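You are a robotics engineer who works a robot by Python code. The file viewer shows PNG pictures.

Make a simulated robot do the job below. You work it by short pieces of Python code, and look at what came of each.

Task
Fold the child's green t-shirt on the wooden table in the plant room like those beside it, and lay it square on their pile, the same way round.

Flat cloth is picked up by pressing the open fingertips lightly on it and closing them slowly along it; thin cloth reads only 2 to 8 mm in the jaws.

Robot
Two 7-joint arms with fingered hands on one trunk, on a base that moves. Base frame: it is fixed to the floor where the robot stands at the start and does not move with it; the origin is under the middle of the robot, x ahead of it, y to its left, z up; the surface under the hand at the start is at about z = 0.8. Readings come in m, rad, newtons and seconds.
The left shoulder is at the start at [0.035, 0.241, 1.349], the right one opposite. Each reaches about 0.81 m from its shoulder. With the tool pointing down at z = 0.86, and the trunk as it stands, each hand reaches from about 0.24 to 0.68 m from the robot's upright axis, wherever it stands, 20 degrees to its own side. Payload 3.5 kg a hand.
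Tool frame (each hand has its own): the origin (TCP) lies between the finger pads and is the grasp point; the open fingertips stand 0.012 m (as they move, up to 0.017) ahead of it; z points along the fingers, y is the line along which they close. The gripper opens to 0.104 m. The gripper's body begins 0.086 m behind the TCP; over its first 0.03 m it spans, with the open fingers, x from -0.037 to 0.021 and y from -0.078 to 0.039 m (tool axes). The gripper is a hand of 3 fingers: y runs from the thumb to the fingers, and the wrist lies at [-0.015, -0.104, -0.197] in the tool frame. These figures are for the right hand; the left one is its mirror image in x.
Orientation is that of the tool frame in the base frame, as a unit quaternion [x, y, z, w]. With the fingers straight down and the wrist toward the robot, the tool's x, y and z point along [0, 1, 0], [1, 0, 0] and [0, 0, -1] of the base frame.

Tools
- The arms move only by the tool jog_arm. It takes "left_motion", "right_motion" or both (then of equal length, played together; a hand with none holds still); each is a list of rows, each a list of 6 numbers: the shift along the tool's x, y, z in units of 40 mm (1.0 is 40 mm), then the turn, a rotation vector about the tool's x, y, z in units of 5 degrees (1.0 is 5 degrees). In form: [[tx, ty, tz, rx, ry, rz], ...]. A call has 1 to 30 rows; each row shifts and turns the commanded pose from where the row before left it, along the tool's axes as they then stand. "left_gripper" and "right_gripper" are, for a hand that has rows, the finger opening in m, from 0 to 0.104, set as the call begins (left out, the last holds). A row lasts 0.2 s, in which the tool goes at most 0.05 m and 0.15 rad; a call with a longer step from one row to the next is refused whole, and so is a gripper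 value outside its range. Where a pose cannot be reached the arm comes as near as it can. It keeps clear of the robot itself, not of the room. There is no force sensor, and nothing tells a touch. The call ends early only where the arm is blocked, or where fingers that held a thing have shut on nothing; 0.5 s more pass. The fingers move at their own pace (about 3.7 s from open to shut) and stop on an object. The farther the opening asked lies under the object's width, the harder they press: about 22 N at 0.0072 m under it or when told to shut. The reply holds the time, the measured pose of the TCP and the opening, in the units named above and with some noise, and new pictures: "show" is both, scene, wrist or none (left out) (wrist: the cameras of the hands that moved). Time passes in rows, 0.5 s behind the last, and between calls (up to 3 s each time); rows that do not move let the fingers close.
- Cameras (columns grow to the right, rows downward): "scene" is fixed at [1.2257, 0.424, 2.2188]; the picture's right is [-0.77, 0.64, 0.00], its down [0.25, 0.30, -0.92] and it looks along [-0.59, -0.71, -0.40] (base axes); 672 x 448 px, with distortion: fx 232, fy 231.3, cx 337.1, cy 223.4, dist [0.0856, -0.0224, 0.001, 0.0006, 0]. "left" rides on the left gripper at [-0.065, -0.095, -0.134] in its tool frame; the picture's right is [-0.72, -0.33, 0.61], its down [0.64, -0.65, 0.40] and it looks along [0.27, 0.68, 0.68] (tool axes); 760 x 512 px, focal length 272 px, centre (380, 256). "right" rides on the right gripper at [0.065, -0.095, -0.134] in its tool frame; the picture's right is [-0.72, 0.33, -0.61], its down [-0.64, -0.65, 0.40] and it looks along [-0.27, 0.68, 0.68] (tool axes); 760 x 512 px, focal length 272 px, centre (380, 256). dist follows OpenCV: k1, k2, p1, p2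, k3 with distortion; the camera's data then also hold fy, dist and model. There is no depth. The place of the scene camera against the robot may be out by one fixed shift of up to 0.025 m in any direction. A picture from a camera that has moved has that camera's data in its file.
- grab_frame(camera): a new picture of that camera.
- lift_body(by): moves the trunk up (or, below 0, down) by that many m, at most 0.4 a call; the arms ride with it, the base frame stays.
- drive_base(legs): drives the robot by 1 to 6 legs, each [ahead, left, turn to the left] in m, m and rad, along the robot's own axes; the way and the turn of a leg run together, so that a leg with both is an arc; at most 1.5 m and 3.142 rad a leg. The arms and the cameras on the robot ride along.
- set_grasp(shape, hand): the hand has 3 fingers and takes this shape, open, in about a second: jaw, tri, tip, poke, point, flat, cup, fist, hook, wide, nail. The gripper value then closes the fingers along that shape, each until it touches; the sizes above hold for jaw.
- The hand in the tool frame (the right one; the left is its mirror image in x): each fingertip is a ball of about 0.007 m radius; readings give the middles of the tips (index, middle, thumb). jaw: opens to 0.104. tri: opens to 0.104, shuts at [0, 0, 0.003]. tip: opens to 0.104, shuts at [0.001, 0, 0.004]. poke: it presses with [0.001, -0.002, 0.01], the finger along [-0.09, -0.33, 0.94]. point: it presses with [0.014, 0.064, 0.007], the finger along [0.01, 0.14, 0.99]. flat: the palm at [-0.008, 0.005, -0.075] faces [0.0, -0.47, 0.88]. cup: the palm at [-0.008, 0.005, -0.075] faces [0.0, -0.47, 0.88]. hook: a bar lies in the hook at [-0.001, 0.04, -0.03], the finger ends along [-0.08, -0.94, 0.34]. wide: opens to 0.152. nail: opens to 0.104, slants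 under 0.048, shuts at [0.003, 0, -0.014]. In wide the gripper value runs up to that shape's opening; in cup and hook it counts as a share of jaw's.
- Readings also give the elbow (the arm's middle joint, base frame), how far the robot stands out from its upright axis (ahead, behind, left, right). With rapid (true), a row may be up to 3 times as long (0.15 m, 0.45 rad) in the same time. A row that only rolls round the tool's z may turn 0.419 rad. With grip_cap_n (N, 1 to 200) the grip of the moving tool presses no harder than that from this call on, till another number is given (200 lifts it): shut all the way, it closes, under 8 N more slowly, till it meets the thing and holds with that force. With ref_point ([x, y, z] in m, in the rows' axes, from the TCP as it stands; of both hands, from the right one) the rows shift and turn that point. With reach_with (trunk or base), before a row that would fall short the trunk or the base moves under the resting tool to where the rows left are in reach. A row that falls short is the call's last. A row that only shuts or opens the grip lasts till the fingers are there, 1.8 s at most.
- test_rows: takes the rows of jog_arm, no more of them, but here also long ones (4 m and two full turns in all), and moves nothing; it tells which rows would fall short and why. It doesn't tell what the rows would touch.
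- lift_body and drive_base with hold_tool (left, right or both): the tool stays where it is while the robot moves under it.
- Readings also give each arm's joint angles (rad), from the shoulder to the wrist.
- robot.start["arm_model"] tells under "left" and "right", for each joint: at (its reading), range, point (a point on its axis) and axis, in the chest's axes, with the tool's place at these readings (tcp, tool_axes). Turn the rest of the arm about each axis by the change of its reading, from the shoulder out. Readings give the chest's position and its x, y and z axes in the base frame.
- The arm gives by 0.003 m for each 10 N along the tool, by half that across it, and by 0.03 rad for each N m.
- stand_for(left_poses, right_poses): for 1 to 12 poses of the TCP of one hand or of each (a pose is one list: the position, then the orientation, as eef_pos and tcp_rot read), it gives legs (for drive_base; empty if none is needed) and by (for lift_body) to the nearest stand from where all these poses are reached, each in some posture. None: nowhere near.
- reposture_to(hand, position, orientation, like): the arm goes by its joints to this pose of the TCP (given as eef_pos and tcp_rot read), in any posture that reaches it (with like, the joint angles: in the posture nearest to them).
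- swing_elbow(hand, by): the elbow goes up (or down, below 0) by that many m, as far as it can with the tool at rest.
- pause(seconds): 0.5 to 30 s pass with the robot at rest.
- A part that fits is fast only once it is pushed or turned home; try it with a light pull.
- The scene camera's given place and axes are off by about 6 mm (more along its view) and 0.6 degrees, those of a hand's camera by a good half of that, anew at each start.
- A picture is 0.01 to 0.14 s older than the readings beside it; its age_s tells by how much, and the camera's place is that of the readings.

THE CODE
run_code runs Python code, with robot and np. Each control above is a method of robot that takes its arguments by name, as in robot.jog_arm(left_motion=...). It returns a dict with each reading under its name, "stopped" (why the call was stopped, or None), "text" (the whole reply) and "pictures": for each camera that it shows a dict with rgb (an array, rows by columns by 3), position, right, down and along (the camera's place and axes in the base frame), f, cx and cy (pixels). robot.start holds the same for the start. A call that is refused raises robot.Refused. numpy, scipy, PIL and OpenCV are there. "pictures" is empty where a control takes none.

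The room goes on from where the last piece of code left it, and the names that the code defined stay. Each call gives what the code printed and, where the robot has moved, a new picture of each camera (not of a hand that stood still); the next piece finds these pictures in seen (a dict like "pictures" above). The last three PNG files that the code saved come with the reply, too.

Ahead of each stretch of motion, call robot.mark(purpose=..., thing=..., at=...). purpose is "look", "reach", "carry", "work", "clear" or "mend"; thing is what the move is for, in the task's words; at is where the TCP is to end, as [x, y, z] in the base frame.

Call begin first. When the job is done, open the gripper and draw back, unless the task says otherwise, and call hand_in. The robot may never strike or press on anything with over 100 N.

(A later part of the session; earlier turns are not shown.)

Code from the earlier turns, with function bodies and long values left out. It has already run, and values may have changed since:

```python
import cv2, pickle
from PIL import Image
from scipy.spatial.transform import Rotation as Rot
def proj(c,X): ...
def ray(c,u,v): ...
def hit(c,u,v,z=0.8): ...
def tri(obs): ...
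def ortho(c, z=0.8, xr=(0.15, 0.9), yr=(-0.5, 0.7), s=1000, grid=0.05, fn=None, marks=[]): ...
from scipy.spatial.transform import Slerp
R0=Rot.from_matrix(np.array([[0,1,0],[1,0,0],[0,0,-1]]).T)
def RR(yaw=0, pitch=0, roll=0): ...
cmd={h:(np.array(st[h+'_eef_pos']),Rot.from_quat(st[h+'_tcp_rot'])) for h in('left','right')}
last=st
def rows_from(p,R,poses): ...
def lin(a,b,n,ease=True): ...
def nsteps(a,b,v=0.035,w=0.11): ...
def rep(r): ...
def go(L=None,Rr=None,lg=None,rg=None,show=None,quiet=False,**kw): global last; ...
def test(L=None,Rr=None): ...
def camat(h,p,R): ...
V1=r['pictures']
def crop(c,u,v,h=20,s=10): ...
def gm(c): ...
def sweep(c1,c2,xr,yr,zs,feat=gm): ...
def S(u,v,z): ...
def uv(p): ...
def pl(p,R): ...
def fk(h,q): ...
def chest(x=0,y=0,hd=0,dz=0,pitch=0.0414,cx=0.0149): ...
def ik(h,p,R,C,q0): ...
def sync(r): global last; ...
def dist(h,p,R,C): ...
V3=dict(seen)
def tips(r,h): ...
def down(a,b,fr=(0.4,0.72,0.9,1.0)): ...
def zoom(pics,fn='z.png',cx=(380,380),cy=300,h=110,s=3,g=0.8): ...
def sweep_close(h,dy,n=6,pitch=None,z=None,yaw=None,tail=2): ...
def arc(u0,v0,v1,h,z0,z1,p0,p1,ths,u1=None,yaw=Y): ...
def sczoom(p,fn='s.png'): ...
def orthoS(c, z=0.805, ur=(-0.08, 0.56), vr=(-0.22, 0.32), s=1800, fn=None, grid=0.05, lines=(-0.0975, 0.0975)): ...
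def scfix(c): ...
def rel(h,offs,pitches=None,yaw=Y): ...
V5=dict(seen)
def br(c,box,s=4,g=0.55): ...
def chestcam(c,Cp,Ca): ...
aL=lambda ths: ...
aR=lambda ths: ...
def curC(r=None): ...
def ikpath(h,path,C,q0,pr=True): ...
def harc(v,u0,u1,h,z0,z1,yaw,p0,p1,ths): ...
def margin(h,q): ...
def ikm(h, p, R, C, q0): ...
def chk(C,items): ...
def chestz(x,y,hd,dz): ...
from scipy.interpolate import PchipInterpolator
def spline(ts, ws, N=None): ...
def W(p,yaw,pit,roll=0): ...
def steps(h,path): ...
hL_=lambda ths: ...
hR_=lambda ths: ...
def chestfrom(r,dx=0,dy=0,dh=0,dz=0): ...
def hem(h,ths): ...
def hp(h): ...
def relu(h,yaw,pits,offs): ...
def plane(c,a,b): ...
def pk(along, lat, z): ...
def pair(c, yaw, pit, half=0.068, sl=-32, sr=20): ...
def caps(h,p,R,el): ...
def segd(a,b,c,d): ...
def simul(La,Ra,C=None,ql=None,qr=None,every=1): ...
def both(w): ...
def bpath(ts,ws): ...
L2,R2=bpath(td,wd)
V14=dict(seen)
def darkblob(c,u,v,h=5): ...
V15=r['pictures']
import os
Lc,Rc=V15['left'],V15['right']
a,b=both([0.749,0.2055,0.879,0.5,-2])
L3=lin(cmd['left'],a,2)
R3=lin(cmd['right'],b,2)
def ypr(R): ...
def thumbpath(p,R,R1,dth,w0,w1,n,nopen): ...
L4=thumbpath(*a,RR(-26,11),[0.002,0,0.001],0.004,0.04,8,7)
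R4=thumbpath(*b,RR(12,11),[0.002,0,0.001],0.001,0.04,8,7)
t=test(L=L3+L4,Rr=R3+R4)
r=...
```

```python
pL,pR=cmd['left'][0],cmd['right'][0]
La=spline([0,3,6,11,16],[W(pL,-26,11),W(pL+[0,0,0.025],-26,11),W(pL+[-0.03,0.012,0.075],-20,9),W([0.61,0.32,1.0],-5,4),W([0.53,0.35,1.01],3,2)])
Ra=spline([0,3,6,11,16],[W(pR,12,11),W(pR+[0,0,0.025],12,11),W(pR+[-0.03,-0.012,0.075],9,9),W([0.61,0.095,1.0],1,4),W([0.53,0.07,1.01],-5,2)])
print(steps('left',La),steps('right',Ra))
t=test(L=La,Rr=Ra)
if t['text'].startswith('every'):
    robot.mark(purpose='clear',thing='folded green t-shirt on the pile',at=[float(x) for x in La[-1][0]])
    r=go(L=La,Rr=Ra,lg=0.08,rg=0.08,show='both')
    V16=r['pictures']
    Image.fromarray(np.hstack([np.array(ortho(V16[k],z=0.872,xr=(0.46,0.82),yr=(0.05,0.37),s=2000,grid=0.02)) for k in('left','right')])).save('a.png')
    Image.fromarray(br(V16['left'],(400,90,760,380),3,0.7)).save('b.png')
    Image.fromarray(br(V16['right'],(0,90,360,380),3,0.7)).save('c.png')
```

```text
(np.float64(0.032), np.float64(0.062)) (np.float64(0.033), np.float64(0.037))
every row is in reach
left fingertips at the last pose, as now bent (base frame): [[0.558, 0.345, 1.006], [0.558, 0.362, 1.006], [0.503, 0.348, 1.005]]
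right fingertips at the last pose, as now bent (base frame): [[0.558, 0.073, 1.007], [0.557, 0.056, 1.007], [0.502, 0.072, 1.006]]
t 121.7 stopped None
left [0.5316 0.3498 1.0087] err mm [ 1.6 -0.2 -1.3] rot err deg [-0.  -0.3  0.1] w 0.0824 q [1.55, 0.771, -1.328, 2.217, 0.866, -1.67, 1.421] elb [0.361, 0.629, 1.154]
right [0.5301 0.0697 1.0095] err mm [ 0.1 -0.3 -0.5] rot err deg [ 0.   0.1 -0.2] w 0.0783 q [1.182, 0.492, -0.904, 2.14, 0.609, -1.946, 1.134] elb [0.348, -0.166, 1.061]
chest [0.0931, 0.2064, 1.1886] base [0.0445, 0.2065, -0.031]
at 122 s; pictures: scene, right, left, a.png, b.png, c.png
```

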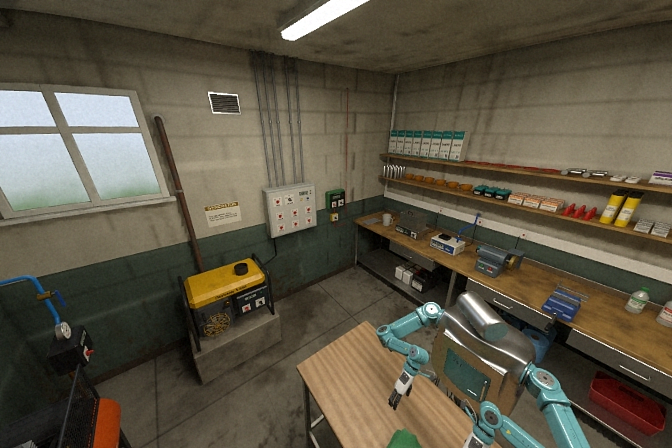

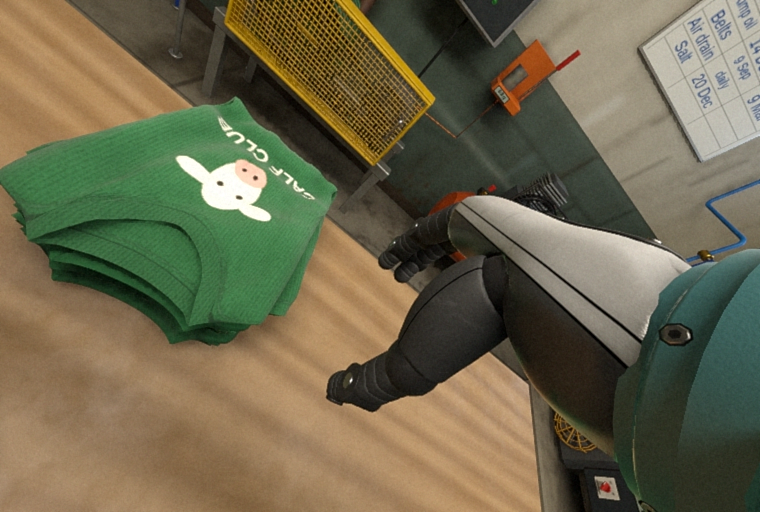

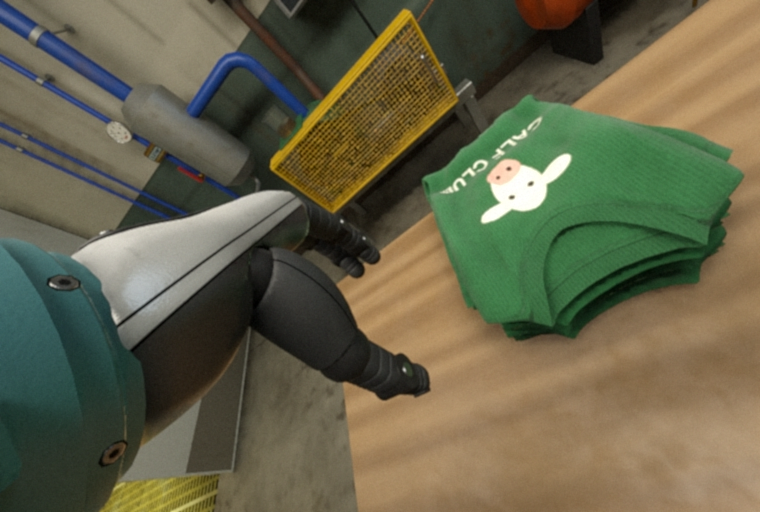

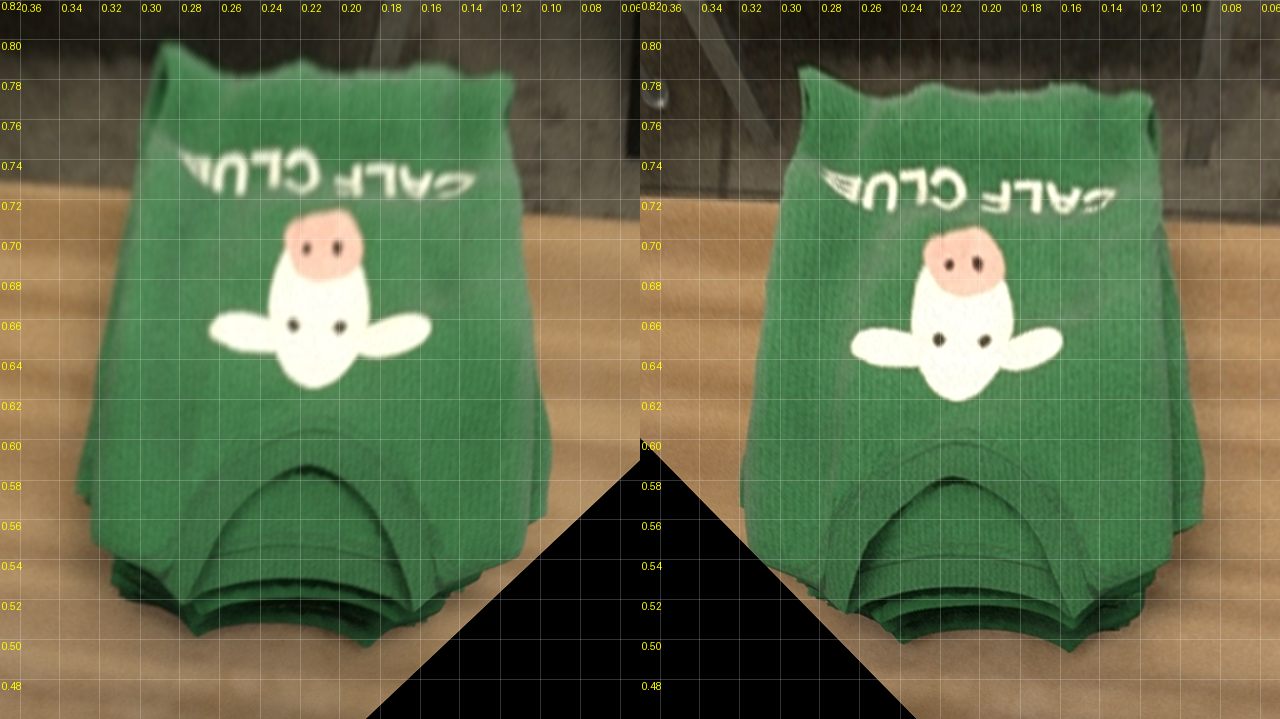

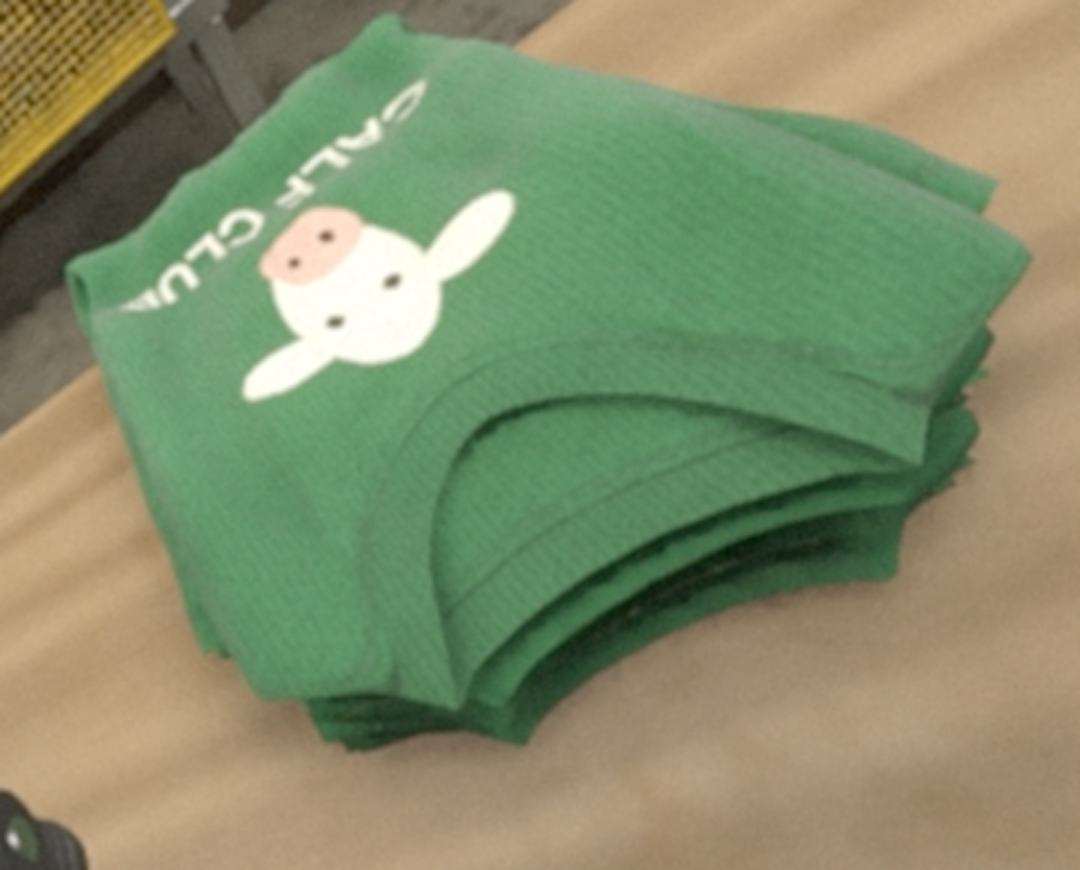

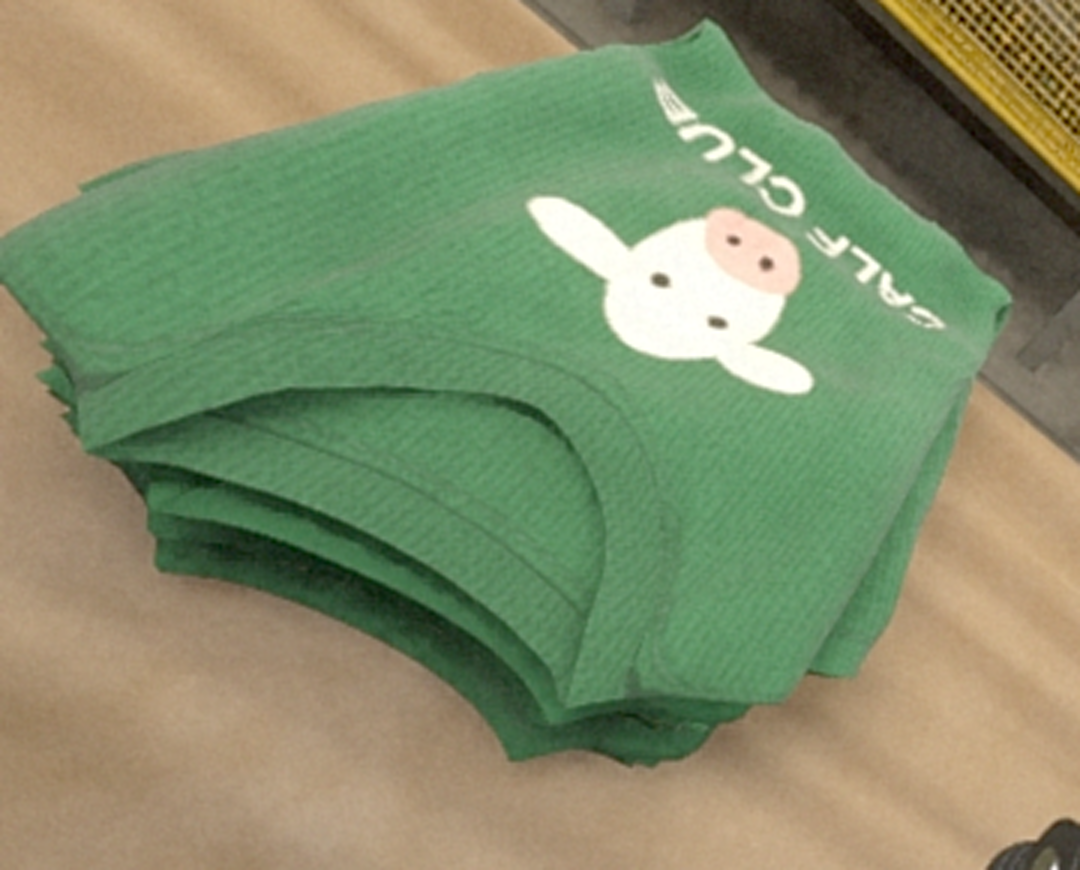

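```python
Lc,Rc=V16['left'],V16['right']
pts=dict(hemR=((997,183),(857,675)),shR=((1030,258),(780,700)),colR=((922,463),(568,705)),colL=((457,708),(85,448)),shL=((262,695),(-5,262)),hemL=((205,652),(80,187)),farL=((72,263),(708,20)),farR=((392,15),(1010,297)),eyeR=((392,282),(717,322)),eyeL=((335,321),(660,280)),noseR=((326,236),(766,263)),botcolR=((895,578),(512,760)),botcolL=((525,745),(158,570)),topcolL=((508,706),(150,510)))
for k,(a,b) in pts.items():
    X,e=tri([(Lc,400+(a[0]-1)/3,90+(a[1]-1)/3),(Rc,(b[0]-1)/3,90+(b[1]-1)/3)]);print(k,X.round(3),e)
```

```text
hemR [0.571 0.084 0.852] [array([1.1, 0.7]), array([ 0.4, -0.7])]
shR [0.546 0.104 0.86 ] [array([0.9, 0.6]), array([ 0.4, -0.6])]
colR [0.519 0.154 0.852] [array([2. , 1.3]), array([ 1.1, -1.4])]
colL [0.522 0.279 0.85 ] [array([1.9, 2.1]), array([ 2.7, -2.3])]
shL [0.554 0.325 0.852] [array([3.5, 4.1]), array([ 5.6, -5.1])]
hemL [0.581 0.335 0.85 ] [array([2.1, 2.6]), array([ 3.3, -3.2])]
farL [0.774 0.285 0.885] [array([1.5, 1.6]), array([ 1.3, -2.2])]
farR [0.773 0.115 0.873] [array([1. , 1.1]), array([ 0.7, -1. ])]
eyeR [0.657 0.199 0.867] [array([1.6, 1.6]), array([ 1.3, -1.8])]
eyeL [0.657 0.223 0.868] [array([1.9, 1.9]), array([ 1.6, -2.2])]
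noseR [0.692 0.202 0.873] [array([1.6, 1.7]), array([ 1.3, -1.9])]
botcolR [0.513 0.159 0.792] [array([1.8, 1.3]), array([ 1. , -1.4])]
botcolL [0.52  0.269 0.789] [array([2.1, 2.3]), array([ 2.7, -2.5])]
topcolL [0.521 0.266 0.832] [array([1.9, 2. ]), array([ 2.4, -2.2])]
at 122 s; pictures: none, as the robot has not moved
```

```python
Image.fromarray(np.hstack([br(V16['left'],(440,240,540,350),6,0.6),br(V16['right'],(220,240,330,350),6,0.6)])).save('a.png')
wop=0.04;TH=np.array([0,-0.028,0.003])
def bythumb(t,R): return (np.array(t,float)-R.apply(TH),R)
QL,QR=RR(-72,55),RR(69,55)
hL=bythumb([0.597,0.362,0.895],QL);hR=bythumb([0.592,0.058,0.895],QR)
pL,pR=cmd['left'][0],cmd['right'][0]
La=spline([0,7,15],[W(pL,3,2),W([0.565,0.375,0.975],-35,28),W(hL[0],-72,55)])
Ra=spline([0,7,15],[W(pR,-5,2),W([0.562,0.045,0.975],32,28),W(hR[0],69,55)])
print(steps('left',La),steps('right',Ra))
eL=[bythumb([0.597,y,z],QL) for y,z in((0.328,0.868),(0.30,0.861),(0.27,0.861))];eR=[bythumb([0.592,y,z],QR) for y,z in((0.094,0.868),(0.12,0.861),(0.155,0.861))]
simul(La+eL,Ra+eR,every=4);test(L=La+eL,Rr=Ra+eR)
for h,(p,R) in(('left',eL[-1]),('right',eR[-1])):
    q,e,el=ikm(h,p,R,curC(),np.array(last[h+'_joint angles']));print(h,[(round(min(a[2],b[2])-r_,3)) for a,b,r_ in caps(h,p,R,el)],el.round(3))
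```

```text
(np.float64(0.011), np.float64(0.121)) (np.float64(0.011), np.float64(0.118))
1 clear 0.119 | L e0.000 m0.25 j4 d0.30 | R e0.000 m0.30 j6 d0.32
5 clear 0.264 | L e0.000 m0.23 j4 d0.29 | R e0.000 m0.26 j4 d0.30
9 clear 0.261 | L e0.000 m0.48 j4 d0.35 | R e0.000 m0.48 j4 d0.36
13 clear 0.235 | L e0.000 m0.94 j4 d0.45 | R e0.000 m0.93 j4 d0.45
17 clear 0.089 | L e0.000 m0.99 j3 d0.51 | R e0.000 m1.04 j2 d0.51
18 clear 0.024 | L e0.000 m1.00 j3 d0.51 | R e0.000 m0.98 j2 d0.51
every row is in reach
left fingertips at the last pose, as now bent (base frame): [[0.606, 0.226, 0.921], [0.622, 0.231, 0.921], [0.595, 0.281, 0.844]]
right fingertips at the last pose, as now bent (base frame): [[0.603, 0.197, 0.921], [0.618, 0.191, 0.921], [0.588, 0.144, 0.844]]
left [np.float64(0.88), np.float64(0.851), np.float64(0.878), np.float64(0.873), np.float64(0.86), np.float64(0.868)] [0.323 0.601 1.022]
right [np.float64(0.88), np.float64(0.851), np.float64(0.878), np.float64(0.873), np.float64(0.86), np.float64(0.868)] [ 0.313 -0.182  1.022]
at 122 s; pictures: scene, a.png
```

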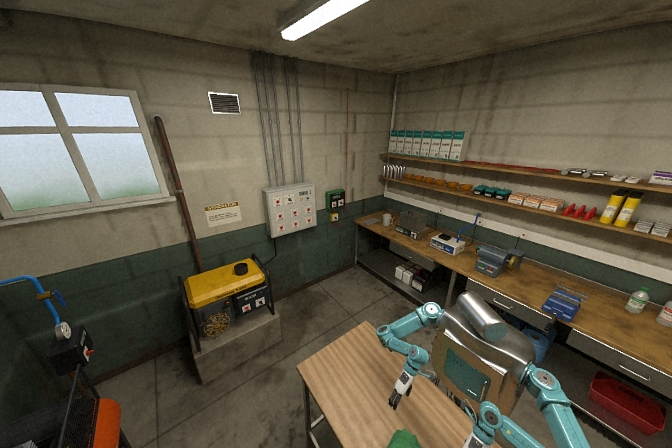

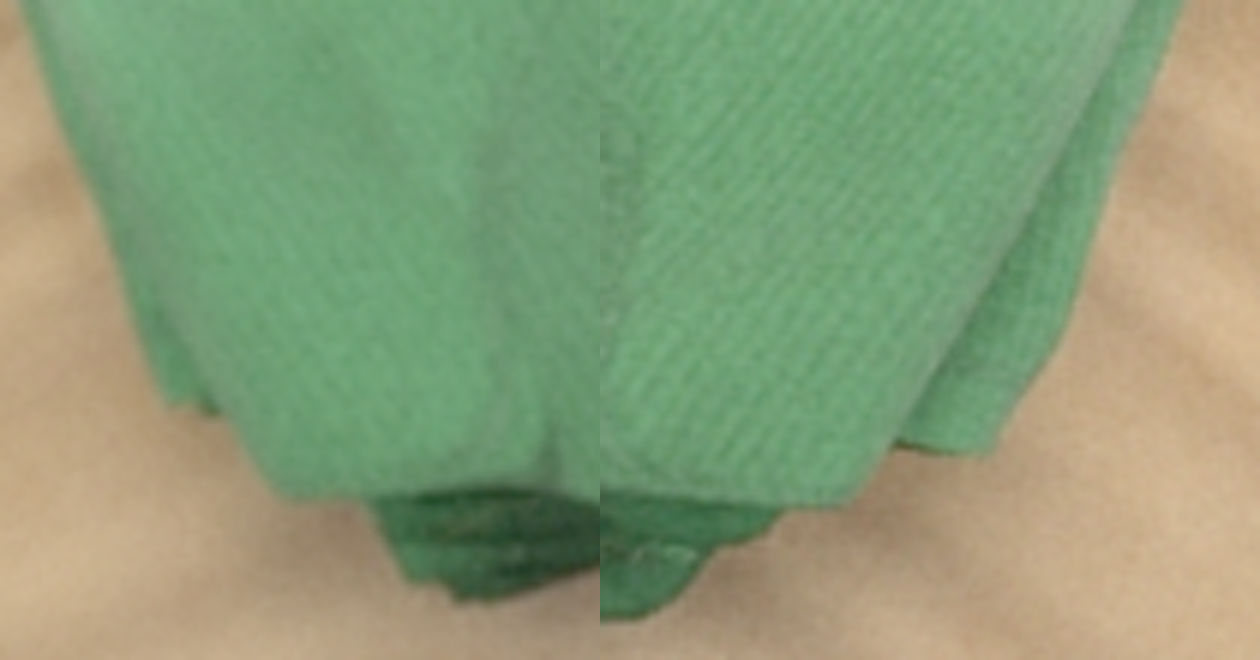

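```python
robot.mark(purpose='mend',thing='hem corners of the green t-shirt that stick out of the pile',at=[float(x) for x in eL[0][0]])
r=go(L=La,Rr=Ra,lg=0.04,rg=0.04,show='both')
V17=r['pictures']
def upright(c,target,f=700,size=(900,520),g=0.7):
    a=np.array(target)-c['position'];a/=np.linalg.norm(a);rt=np.cross(a,[0,0,1]);rt/=np.linalg.norm(rt);dn=np.cross(a,rt)
    xs,ys=np.meshgrid(np.arange(size[0])-size[0]/2,np.arange(size[1])-size[1]/2)
    X=c['position']+a+xs[...,None]/f*rt+ys[...,None]/f*dn
    q=np.nan_to_num(proj(c,X),nan=-10).astype(np.float32)
    return (255*(cv2.remap(c['rgb'],q[...,0],q[...,1],cv2.INTER_CUBIC)/255.)**g).astype(np.uint8)
Image.fromarray(np.vstack([upright(V17['left'],[0.63,0.31,0.86],f=900,size=(1200,480)),upright(V17['right'],[0.63,0.11,0.86],f=900,size=(1200,480))])).save('a.png')
print(tips(r,'left').round(4),tips(r,'right').round(4),V17['left']['position'],V17['right']['position'])
```

```text
t 125.6 stopped None
left [0.6028 0.349  0.9186] err mm [ 1.6 -0.1 -1.1] rot err deg [-0.2 -0.3 -0.1] w 0.0406 q [1.293, 0.855, -1.737, 1.243, 0.394, 0.941, 0.836] elb [0.326, 0.648, 1.092]
right [0.5963 0.0705 0.9193] err mm [-0.6 -0.2 -0.4] rot err deg [0.  0.2 0.2] w 0.0406 q [1.532, 0.724, -2.152, 1.274, 0.784, 0.965, 0.618] elb [0.334, -0.224, 1.126]
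chest [0.0927, 0.2064, 1.1882] base [0.0444, 0.2065, -0.031]
[[0.6037 0.3298 0.9382]
 [0.6188 0.3345 0.9385]
 [0.5989 0.3617 0.8938]] [[0.5973 0.0897 0.9398]
 [0.6132 0.0847 0.9386]
 [0.592  0.0574 0.8945]] [0.4901 0.4855 0.9173] [ 0.4768 -0.0594  0.9187]
at 126 s; pictures: scene, right, left, a.png
```

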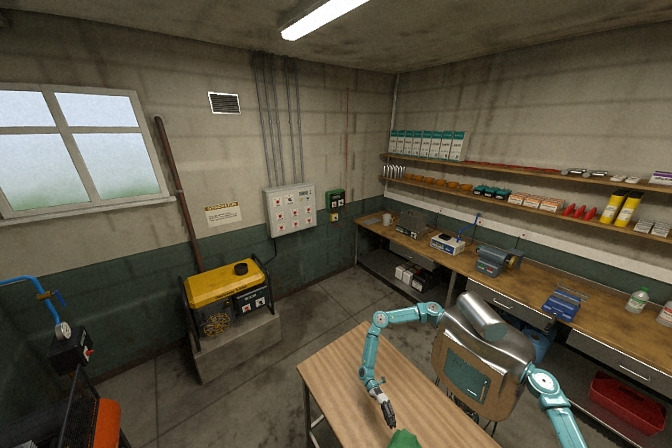

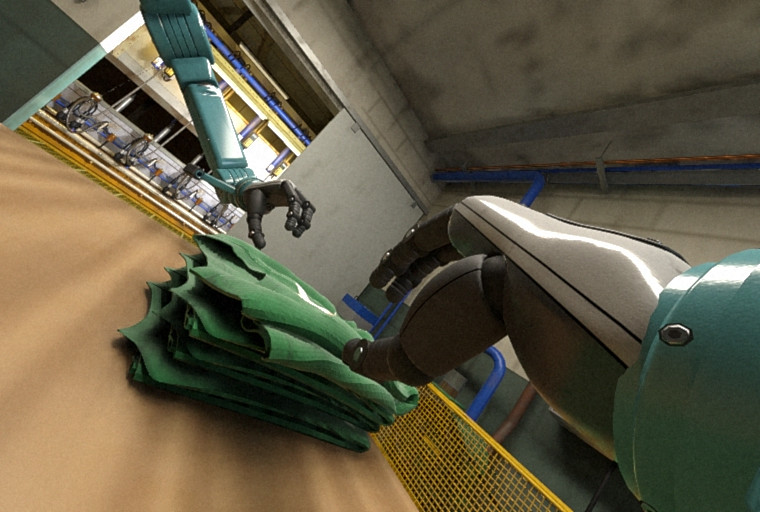

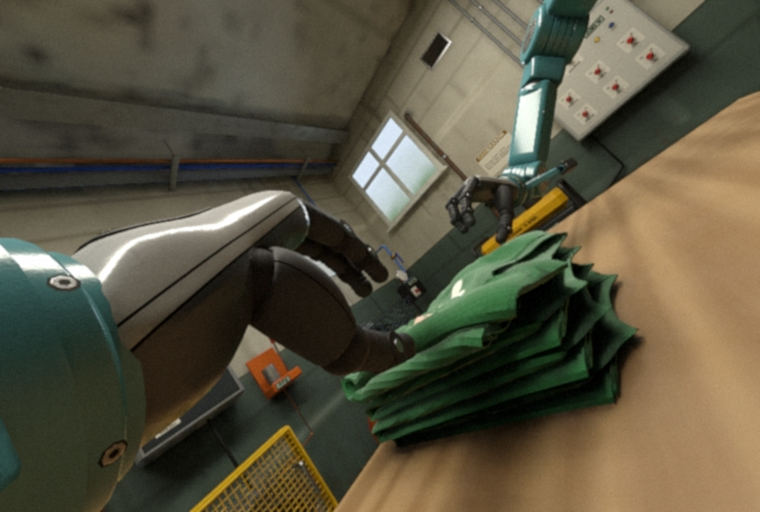

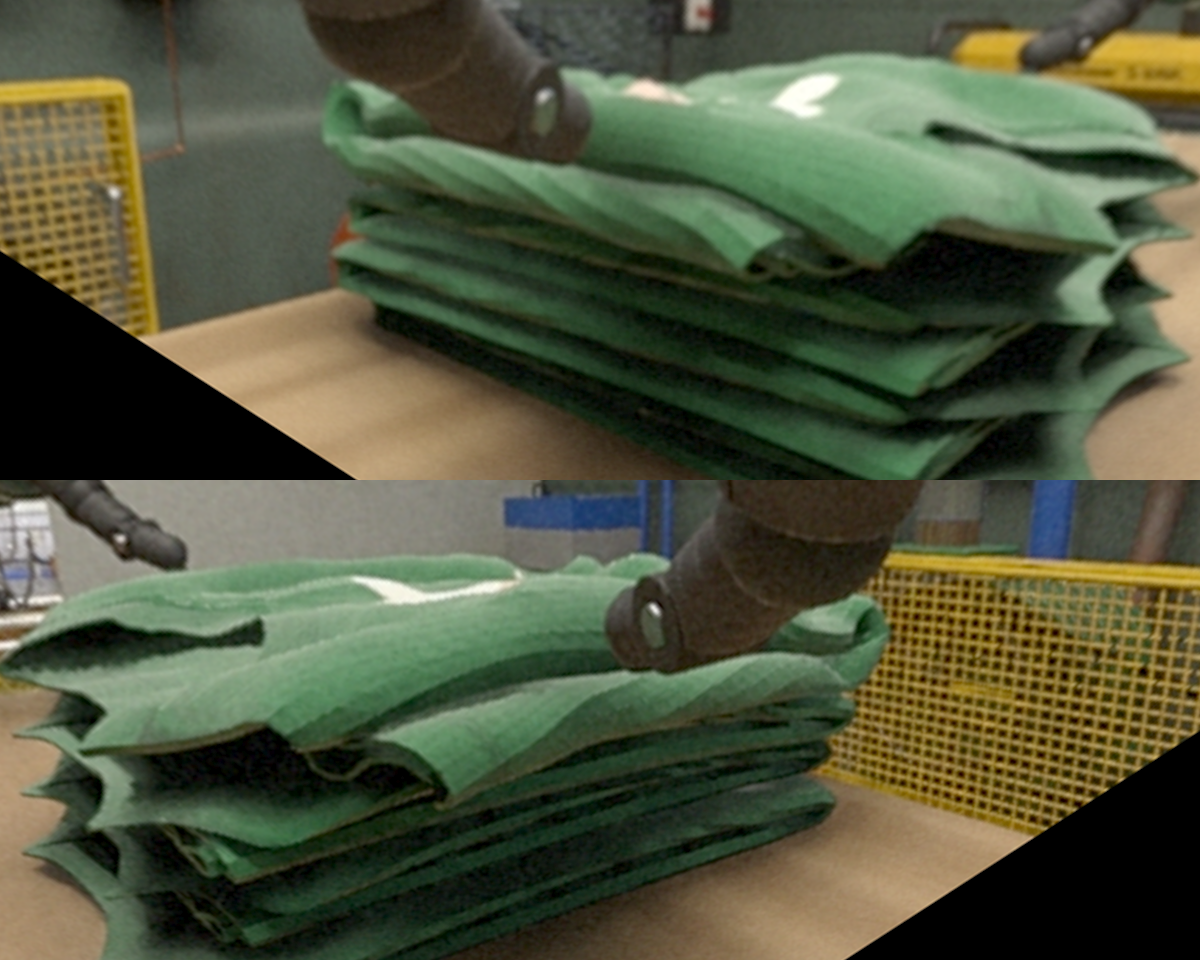

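```python
def unup(c,target,px,py,f=900,size=(1200,480)):
    a=np.array(target)-c['position'];a/=np.linalg.norm(a);rt=np.cross(a,[0,0,1]);rt/=np.linalg.norm(rt);dn=np.cross(a,rt)
    return proj(c,c['position']+a+(px-size[0]/2)/f*rt+(py-size[1]/2)/f*dn)
TL,TR=[0.63,0.31,0.86],[0.63,0.11,0.86]
uL_=lambda x,y:unup(V17['left'],TL,x,y);uR_=lambda x,y:unup(V17['right'],TR,x,y-480)
for k,c16,a,c17,b in(('hemR',V16['right'],(285.7,315),V17['right'],uR_(445,797)),('shR',V16['right'],(260,323.3),V17['right'],uR_(300,748)),('colR',V16['right'],(189.3,325),V17['right'],uR_(82,750)),('farR',V16['right'],(336.7,189),V17['right'],uR_(875,600)),('botcolR',V16['right'],(170.5,343),V17['right'],uR_(25,852)),('topcolR',V16['right'],(183,331),V17['right'],uR_(92,828)),
  ('hemL',V16['left'],(468.3,307.3),V17['left'],uL_(742,270)),('shL',V16['left'],(487.3,321.7),V17['left'],uL_(880,265)),('colL',V16['left'],(552.3,326),V17['left'],uL_(1117,248)),('farL',V16['left'],(424,177.7),V17['left'],uL_(335,88)),('topcolL',V16['left'],(569,325),V17['left'],uL_(1108,322))):
    X,e=tri([(c16,*a),(c17,*b)]);print(k,X.round(3),e)
def onplane(c,px,axis,val):
    d=ray(c,*px);return (c['position']+d*(val-c['position'][axis])/d[axis]).round(3)
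for px,y in(((490,720),0.097),((560,690),0.10),((500,670),0.108),((440,620),0.12),((520,757),0.088),((470,795),0.112),((400,800),0.112)):print('R',px,onplane(V17['right'],uR_(*px),1,y))
for px,y in(((690,200),0.322),((700,190),0.318),((760,135),0.305),((660,245),0.328),((740,285),0.312),((850,57),0.15)):print('L',px,onplane(V17['left'],uL_(*px),1,y))
```

```text
hemR [0.566 0.085 0.86 ] [array([ 0.1, -0.1]), array([-0.3, -0. ])]
shR [0.544 0.104 0.869] [array([ 1.9, -1.6]), array([-3.9, -0.8])]
colR [0.516 0.153 0.864] [array([ 2.4, -2.4]), array([-4.1, -1.3])]
farR [0.764 0.114 0.879] [array([ 1.1, -0.2]), array([-1.5, -0. ])]
botcolR [0.503 0.156 0.843] [array([ 2.6, -2.8]), array([-5.1, -1.6])]
topcolR [0.516 0.154 0.845] [array([ 3., -3.]), array([-5.5, -1.6])]
hemL [0.576 0.332 0.867] [array([0.2, 0.2]), array([-0.4,  0. ])]
shL [0.551 0.323 0.87 ] [array([-0.2, -0.1]), array([ 0.4, -0.1])]
colL [0.518 0.279 0.87 ] [array([-0.1, -0.1]), array([ 0.3, -0.1])]
farL [0.773 0.285 0.889] [array([-0.5, -0.1]), array([0.6, 0. ])]
topcolL [0.519 0.267 0.85 ] [array([-0.6, -0.7]), array([ 1.3, -0.4])]
R (490, 720) [0.586 0.097 0.87 ]
R (560, 690) [0.608 0.1   0.873]
R (500, 670) [0.597 0.108 0.878]
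R (440, 620) [0.589 0.12  0.889]
R (520, 757) [0.587 0.088 0.863]
R (470, 795) [0.59  0.112 0.848]
R (400, 800) [0.571 0.112 0.851]
L (690, 200) [0.595 0.322 0.877]
L (700, 190) [0.595 0.318 0.879]
L (760, 135) [0.588 0.305 0.89 ]
L (660, 245) [0.599 0.328 0.867]
L (740, 285) [0.588 0.312 0.857]
L (850, 57) [0.635 0.15  0.9  ]
at 126 s; pictures: none, as the robot has not moved
```

```python
def tpath(ts,pts,R,t0):
    f=PchipInterpolator(ts,np.array([t0]+pts,float));return [bythumb(f(t),R) for t in range(1,ts[-1]+1)]
thumb=lambda h:cmd[h][0]+cmd[h][1].apply(TH)
La=tpath([0,3,5,7,10],[[0.597,0.338,0.885],[0.597,0.324,0.873],[0.597,0.310,0.8645],[0.597,0.292,0.863]],QL,thumb('left'))
Ra=tpath([0,3,5,7,10],[[0.592,0.084,0.881],[0.592,0.099,0.870],[0.592,0.114,0.8635],[0.592,0.133,0.8625]],QR,thumb('right'))
r=go(L=La,Rr=Ra,show='wrist');print(tips(r,'left').round(4),tips(r,'right').round(4))
def sides(p,fn='a.png'):
    Image.fromarray(np.vstack([upright(p['left'],[0.61,0.31,0.865],f=750,size=(1200,480)),upright(p['right'],[0.61,0.11,0.865],f=750,size=(1200,480))])).save(fn)
sides(r['pictures'])
```

```text
t 128.1 stopped None
left [0.6036 0.279  0.8867] err mm [ 2.4 -0.1 -1. ] rot err deg [-0.1 -0.2  0. ] w 0.0406 q [1.208, 0.698, -1.686, 1.208, 0.419, 0.829, 0.745] elb [0.343, 0.611, 1.063]
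right [0.5971 0.1448 0.8871] err mm [ 0.2 -0.9 -0.1] rot err deg [-0.1  0.1 -0.1] w 0.0394 q [1.422, 0.565, -2.08, 1.232, 0.866, 0.862, 0.494] elb [0.353, -0.184, 1.096]
chest [0.0928, 0.2063, 1.1891] base [0.0445, 0.2065, -0.031]
[[0.6045 0.2597 0.9062]
 [0.6196 0.2644 0.9065]
 [0.5997 0.2917 0.862 ]] [[0.5982 0.164  0.9076]
 [0.6141 0.1589 0.9064]
 [0.592  0.1317 0.8616]]
at 128 s; pictures: scene, right, left, a.png
```

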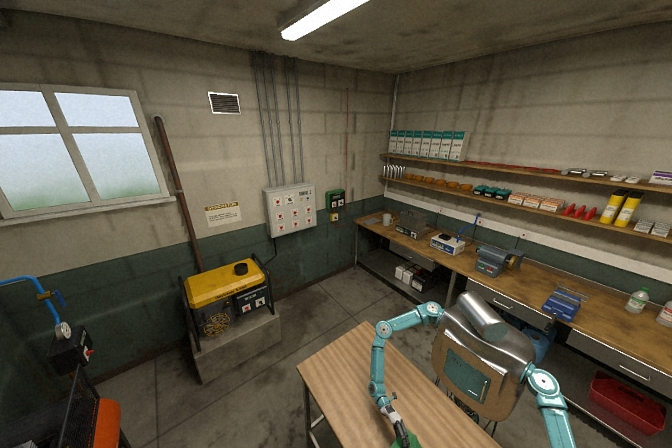

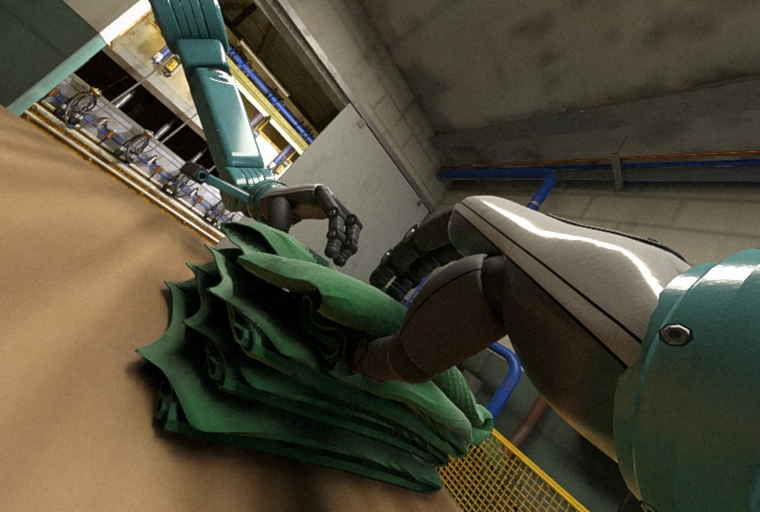

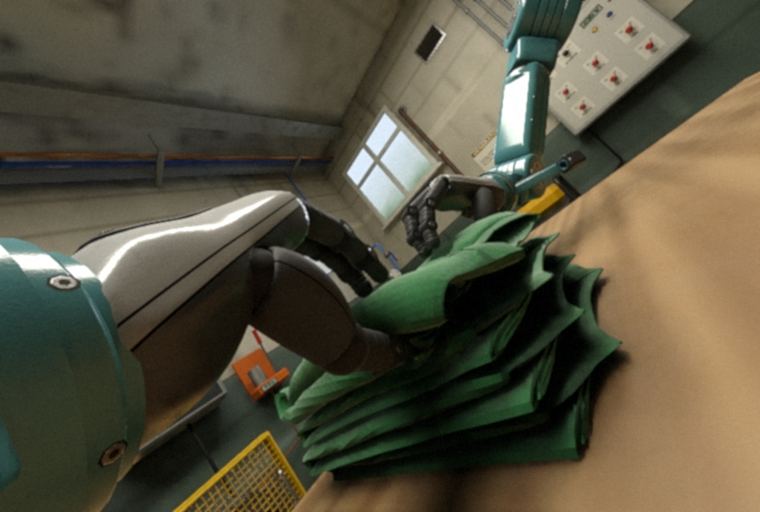

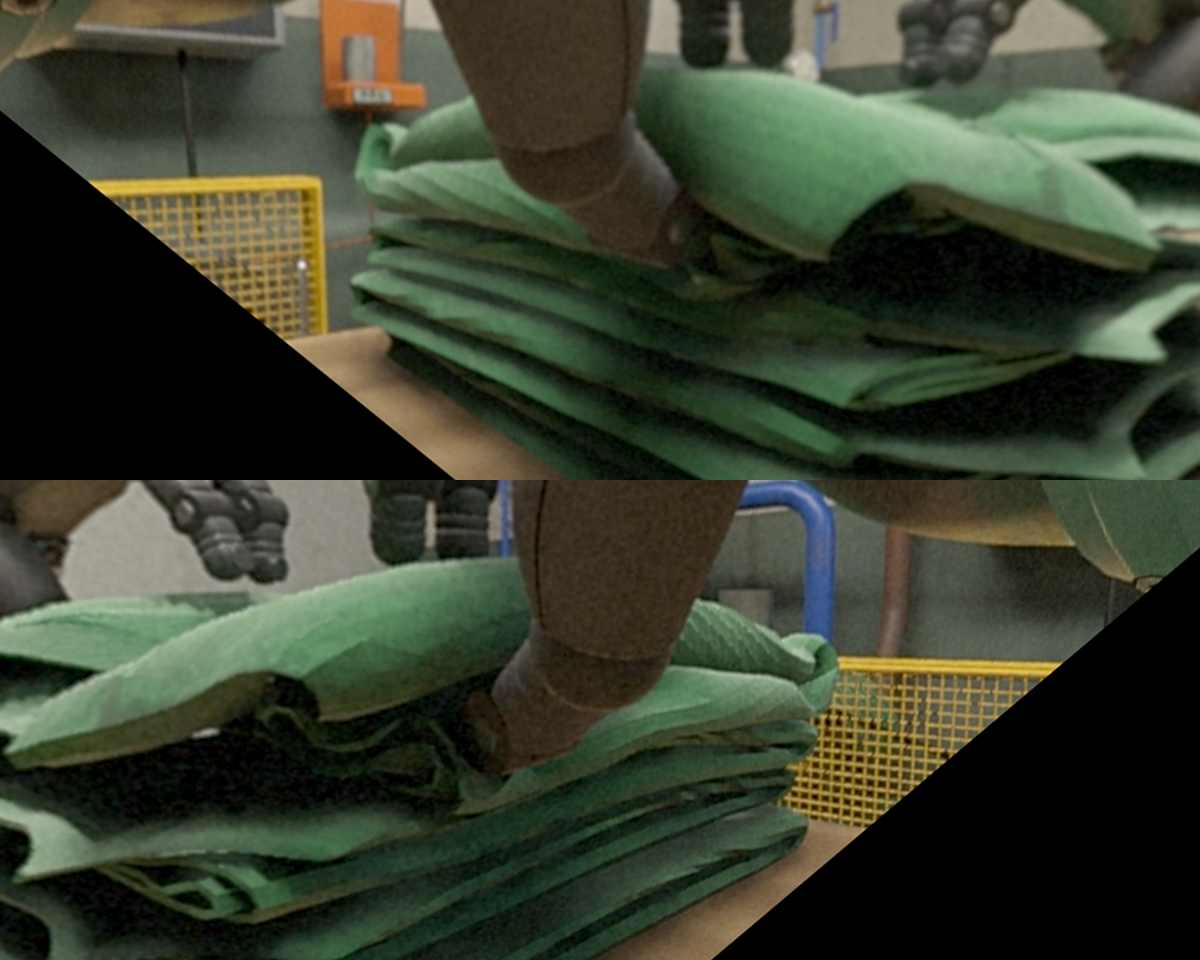

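```python
V18=dict(seen)
for c,T,px in((V18['right'],[0.61,0.11,0.865],(460,810-480)),(V18['right'],[0.61,0.11,0.865],(560,770-480)),(V18['left'],[0.61,0.31,0.865],(690,293))):
    q=unup(c,T,*px,f=750);print([onplane(c,q,0,x) for x in(0.565,0.575,0.585,0.6)])
Image.fromarray(np.vstack([upright(V18['left'],[0.585,0.30,0.865],f=1500,size=(1200,480),g=0.45),upright(V18['right'],[0.58,0.125,0.865],f=1500,size=(1200,480),g=0.45)])).save('a.png')
```

```text
[array([0.565, 0.107, 0.855]), array([0.575, 0.118, 0.851]), array([0.585, 0.128, 0.847]), array([0.6  , 0.144, 0.842])]
[array([0.565, 0.085, 0.864]), array([0.575, 0.093, 0.862]), array([0.585, 0.101, 0.859]), array([0.6  , 0.113, 0.855])]
[array([0.565, 0.332, 0.863]), array([0.575, 0.32 , 0.86 ]), array([0.585, 0.309, 0.857]), array([0.6  , 0.292, 0.853])]
at 128 s; pictures: a.png
```

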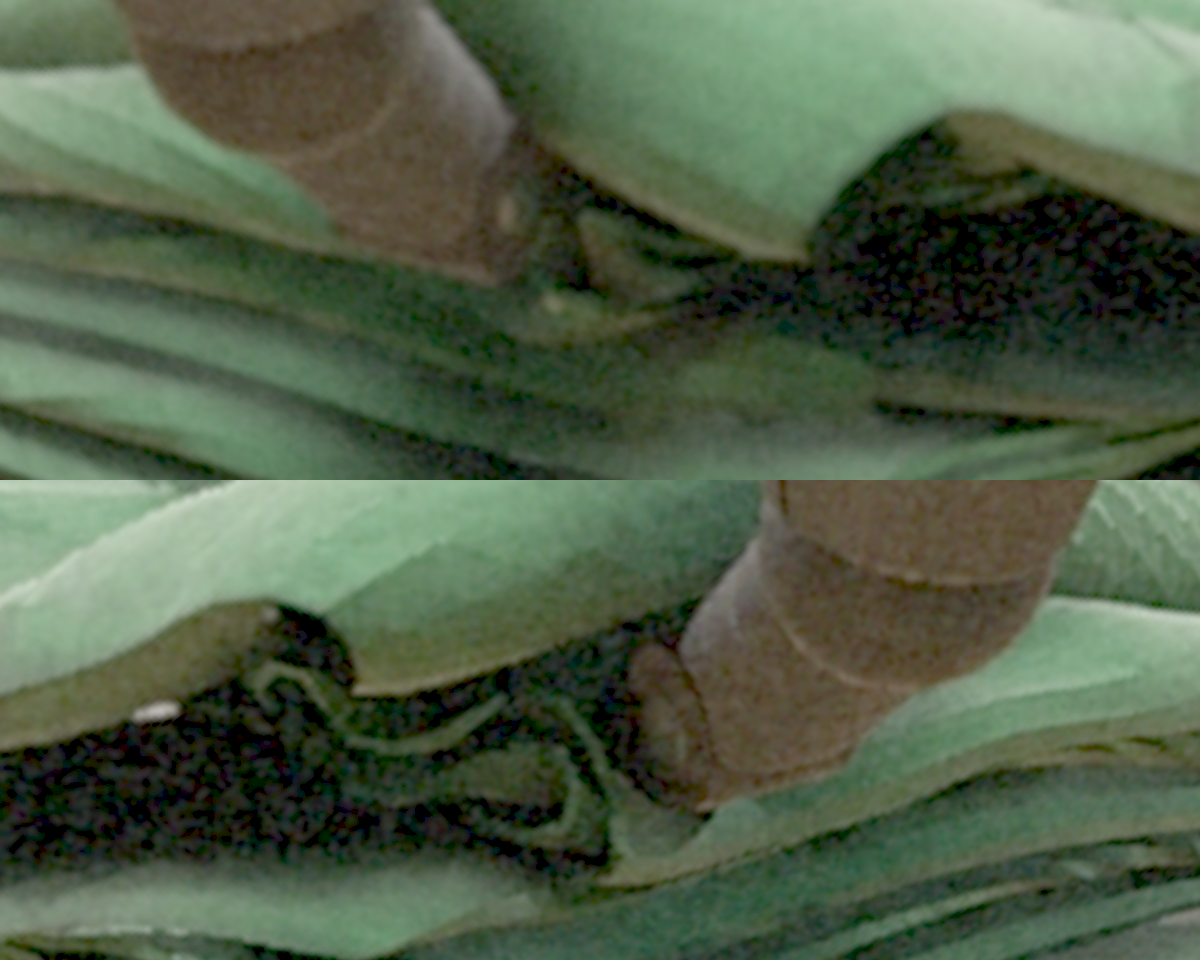

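```python
La=tpath([0,2,4,6,9,12],[[0.597,0.285,0.863],[0.597,0.287,0.871],[0.596,0.303,0.881],[0.594,0.34,0.895],[0.592,0.37,0.915]],QL,thumb('left'))
Ra=tpath([0,2,4,6,9,12],[[0.592,0.141,0.8625],[0.592,0.139,0.8705],[0.591,0.122,0.880],[0.589,0.085,0.894],[0.587,0.052,0.915]],QR,thumb('right'))
r=go(L=La,Rr=Ra,show='both');V19=r['pictures']
Image.fromarray(np.vstack([upright(V19['left'],[0.63,0.30,0.86],f=900,size=(1200,480)),upright(V19['right'],[0.63,0.12,0.86],f=900,size=(1200,480))])).save('a.png')
```

```text
t 131.2 stopped None
left [0.5974 0.357  0.9384] err mm [ 1.2 -0.1 -1.3] rot err deg [-0.1 -0.2  0. ] w 0.0409 q [1.311, 0.922, -1.702, 1.33, 0.354, 0.904, 0.881] elb [0.316, 0.663, 1.101]
right [0.5924 0.0641 0.9395] err mm [ 0.5 -0.6 -0.2] rot err deg [-0.   0.3 -0.2] w 0.0418 q [1.592, 0.778, -2.164, 1.356, 0.777, 0.932, 0.632] elb [0.326, -0.237, 1.141]
chest [0.0932, 0.2063, 1.1878] base [0.0445, 0.2065, -0.031]
at 131 s; pictures: scene, right, left, a.png
```

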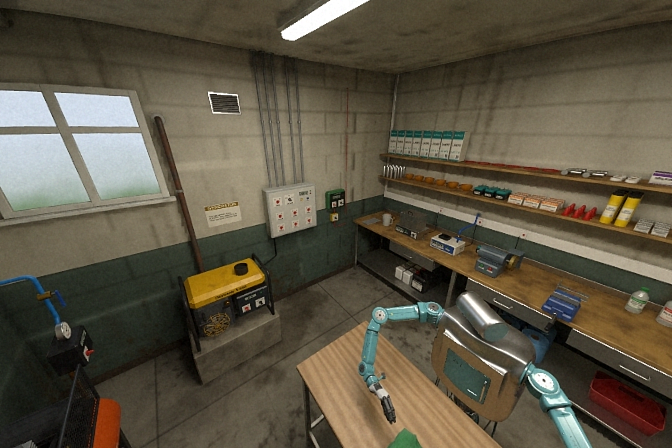

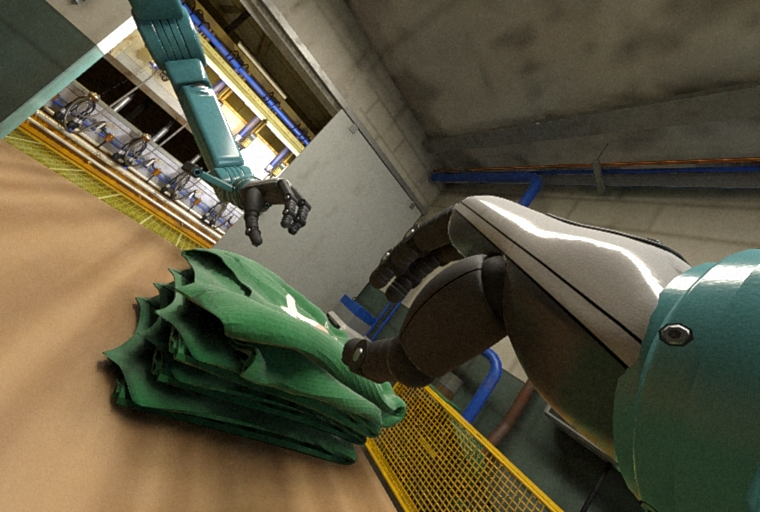

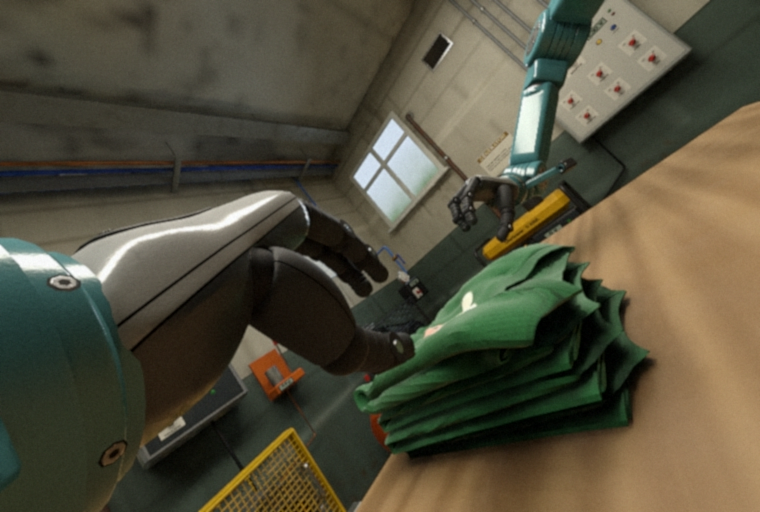

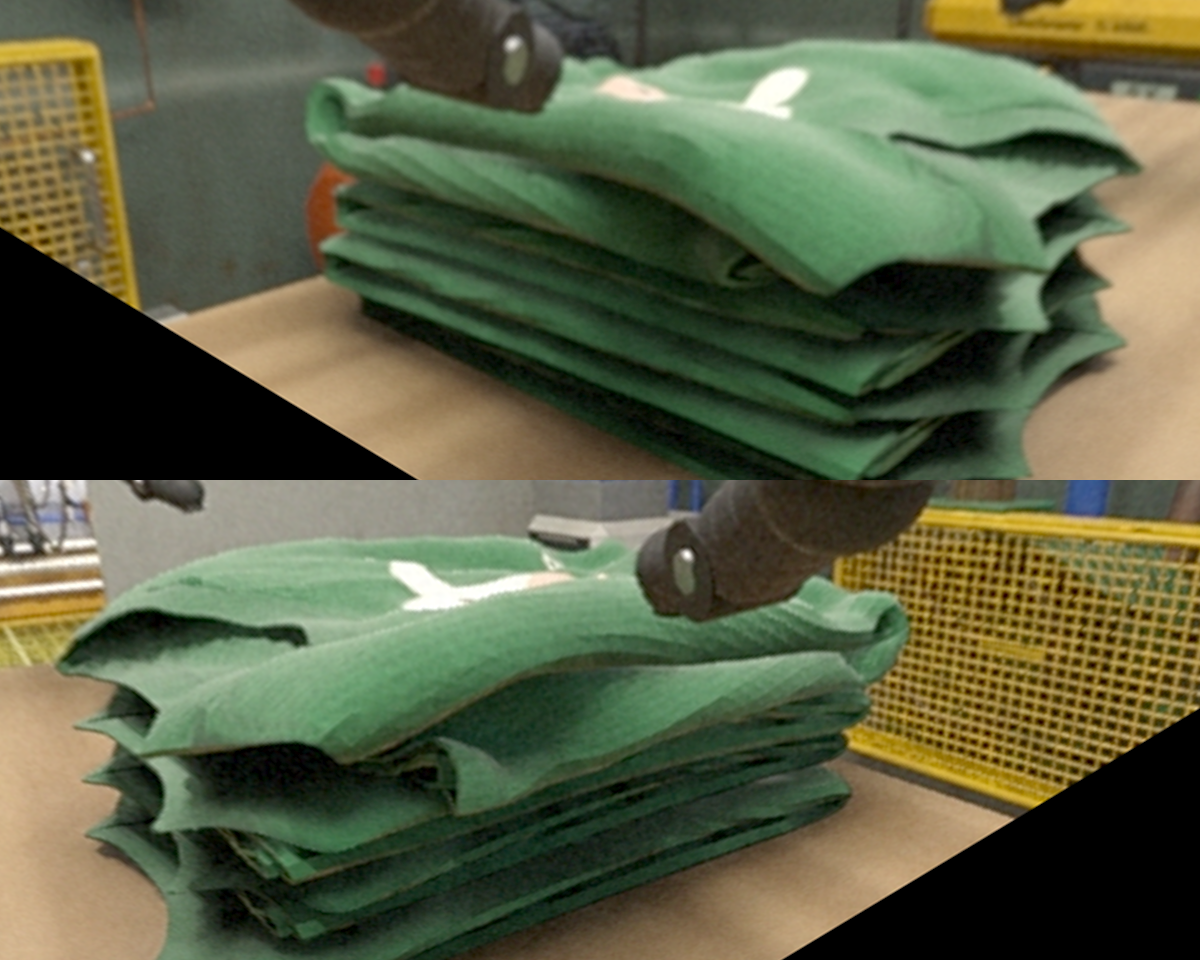

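```python
TL,TR=[0.63,0.30,0.86],[0.63,0.12,0.86]
a_=lambda x,y:unup(V19['left'],TL,x,y);b_=lambda x,y:unup(V19['right'],TR,x,y-480)
for px in((850,42),(950,45),(1030,62),(700,58)):print('right ridge',[onplane(V19['left'],a_(*px),1,y) for y in(0.135,0.16)])
for px in((330,540),(250,548),(480,537),(180,572)):print('left ridge',[onplane(V19['right'],b_(*px),1,y) for y in(0.29,0.265)])
print('colL',tri([(V19['left'],*a_(1045,268)),(V19['right'],*b_(58,668))]))
print('colR',tri([(V19['left'],*a_(1140,168)),(V19['right'],*b_(142,752))]))
print('shL',[onplane(V19['left'],a_(828,293),2,z) for z in(0.865,0.87,0.875)])
print('shR',[onplane(V19['right'],b_(342,762),2,z) for z in(0.865,0.87,0.875)])
print('hemL',[onplane(V19['left'],a_(730,287),2,z) for z in(0.852,0.856)])
print('hemR',[onplane(V19['right'],b_(457,813),2,z) for z in(0.85,0.854)])
print('pile shoulder L',onplane(V19['left'],a_(862,393),2,0.838),' R',onplane(V19['right'],b_(292,882),2,0.838))
Image.fromarray(np.hstack([np.array(ortho(scfix(p['scene']),z=0.87,xr=(0.46,0.68),yr=(0.04,0.26),s=2500,grid=0.02)) for p in(V16,V19)])).save('s.png')
```

```text
right ridge [array([0.627, 0.135, 0.903]), array([0.617, 0.16 , 0.905])]
right ridge [array([0.588, 0.135, 0.904]), array([0.581, 0.16 , 0.906])]
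right ridge [array([0.559, 0.135, 0.899]), array([0.554, 0.16 , 0.902])]
right ridge [array([0.697, 0.135, 0.892]), array([0.683, 0.16 , 0.895])]
left ridge [array([0.63 , 0.29 , 0.895]), array([0.619, 0.265, 0.898])]
left ridge [array([0.597, 0.29 , 0.895]), array([0.588, 0.265, 0.898])]
left ridge [array([0.702, 0.29 , 0.891]), array([0.686, 0.265, 0.895])]
left ridge [array([0.57 , 0.29 , 0.888]), array([0.563, 0.265, 0.892])]
colL (array([0.52182488, 0.26492   , 0.86467585]), [array([0.2, 0. ]), array([0.1, 0.1])])
colR (array([0.51742636, 0.14885151, 0.86859473]), [array([-0.4,  0.1]), array([-0.6,  0. ])])
shL [array([0.557, 0.313, 0.865]), array([0.552, 0.325, 0.87 ]), array([0.547, 0.338, 0.875])]
shR [array([0.554, 0.123, 0.865]), array([0.548, 0.11 , 0.87 ]), array([0.543, 0.097, 0.875])]
hemL [array([0.592, 0.292, 0.852]), array([0.587, 0.302, 0.856])]
hemR [array([0.576, 0.11 , 0.85 ]), array([0.571, 0.102, 0.854])]
pile shoulder L [0.55  0.303 0.838]  R [0.54  0.125 0.838]
at 131 s; pictures: s.png
```

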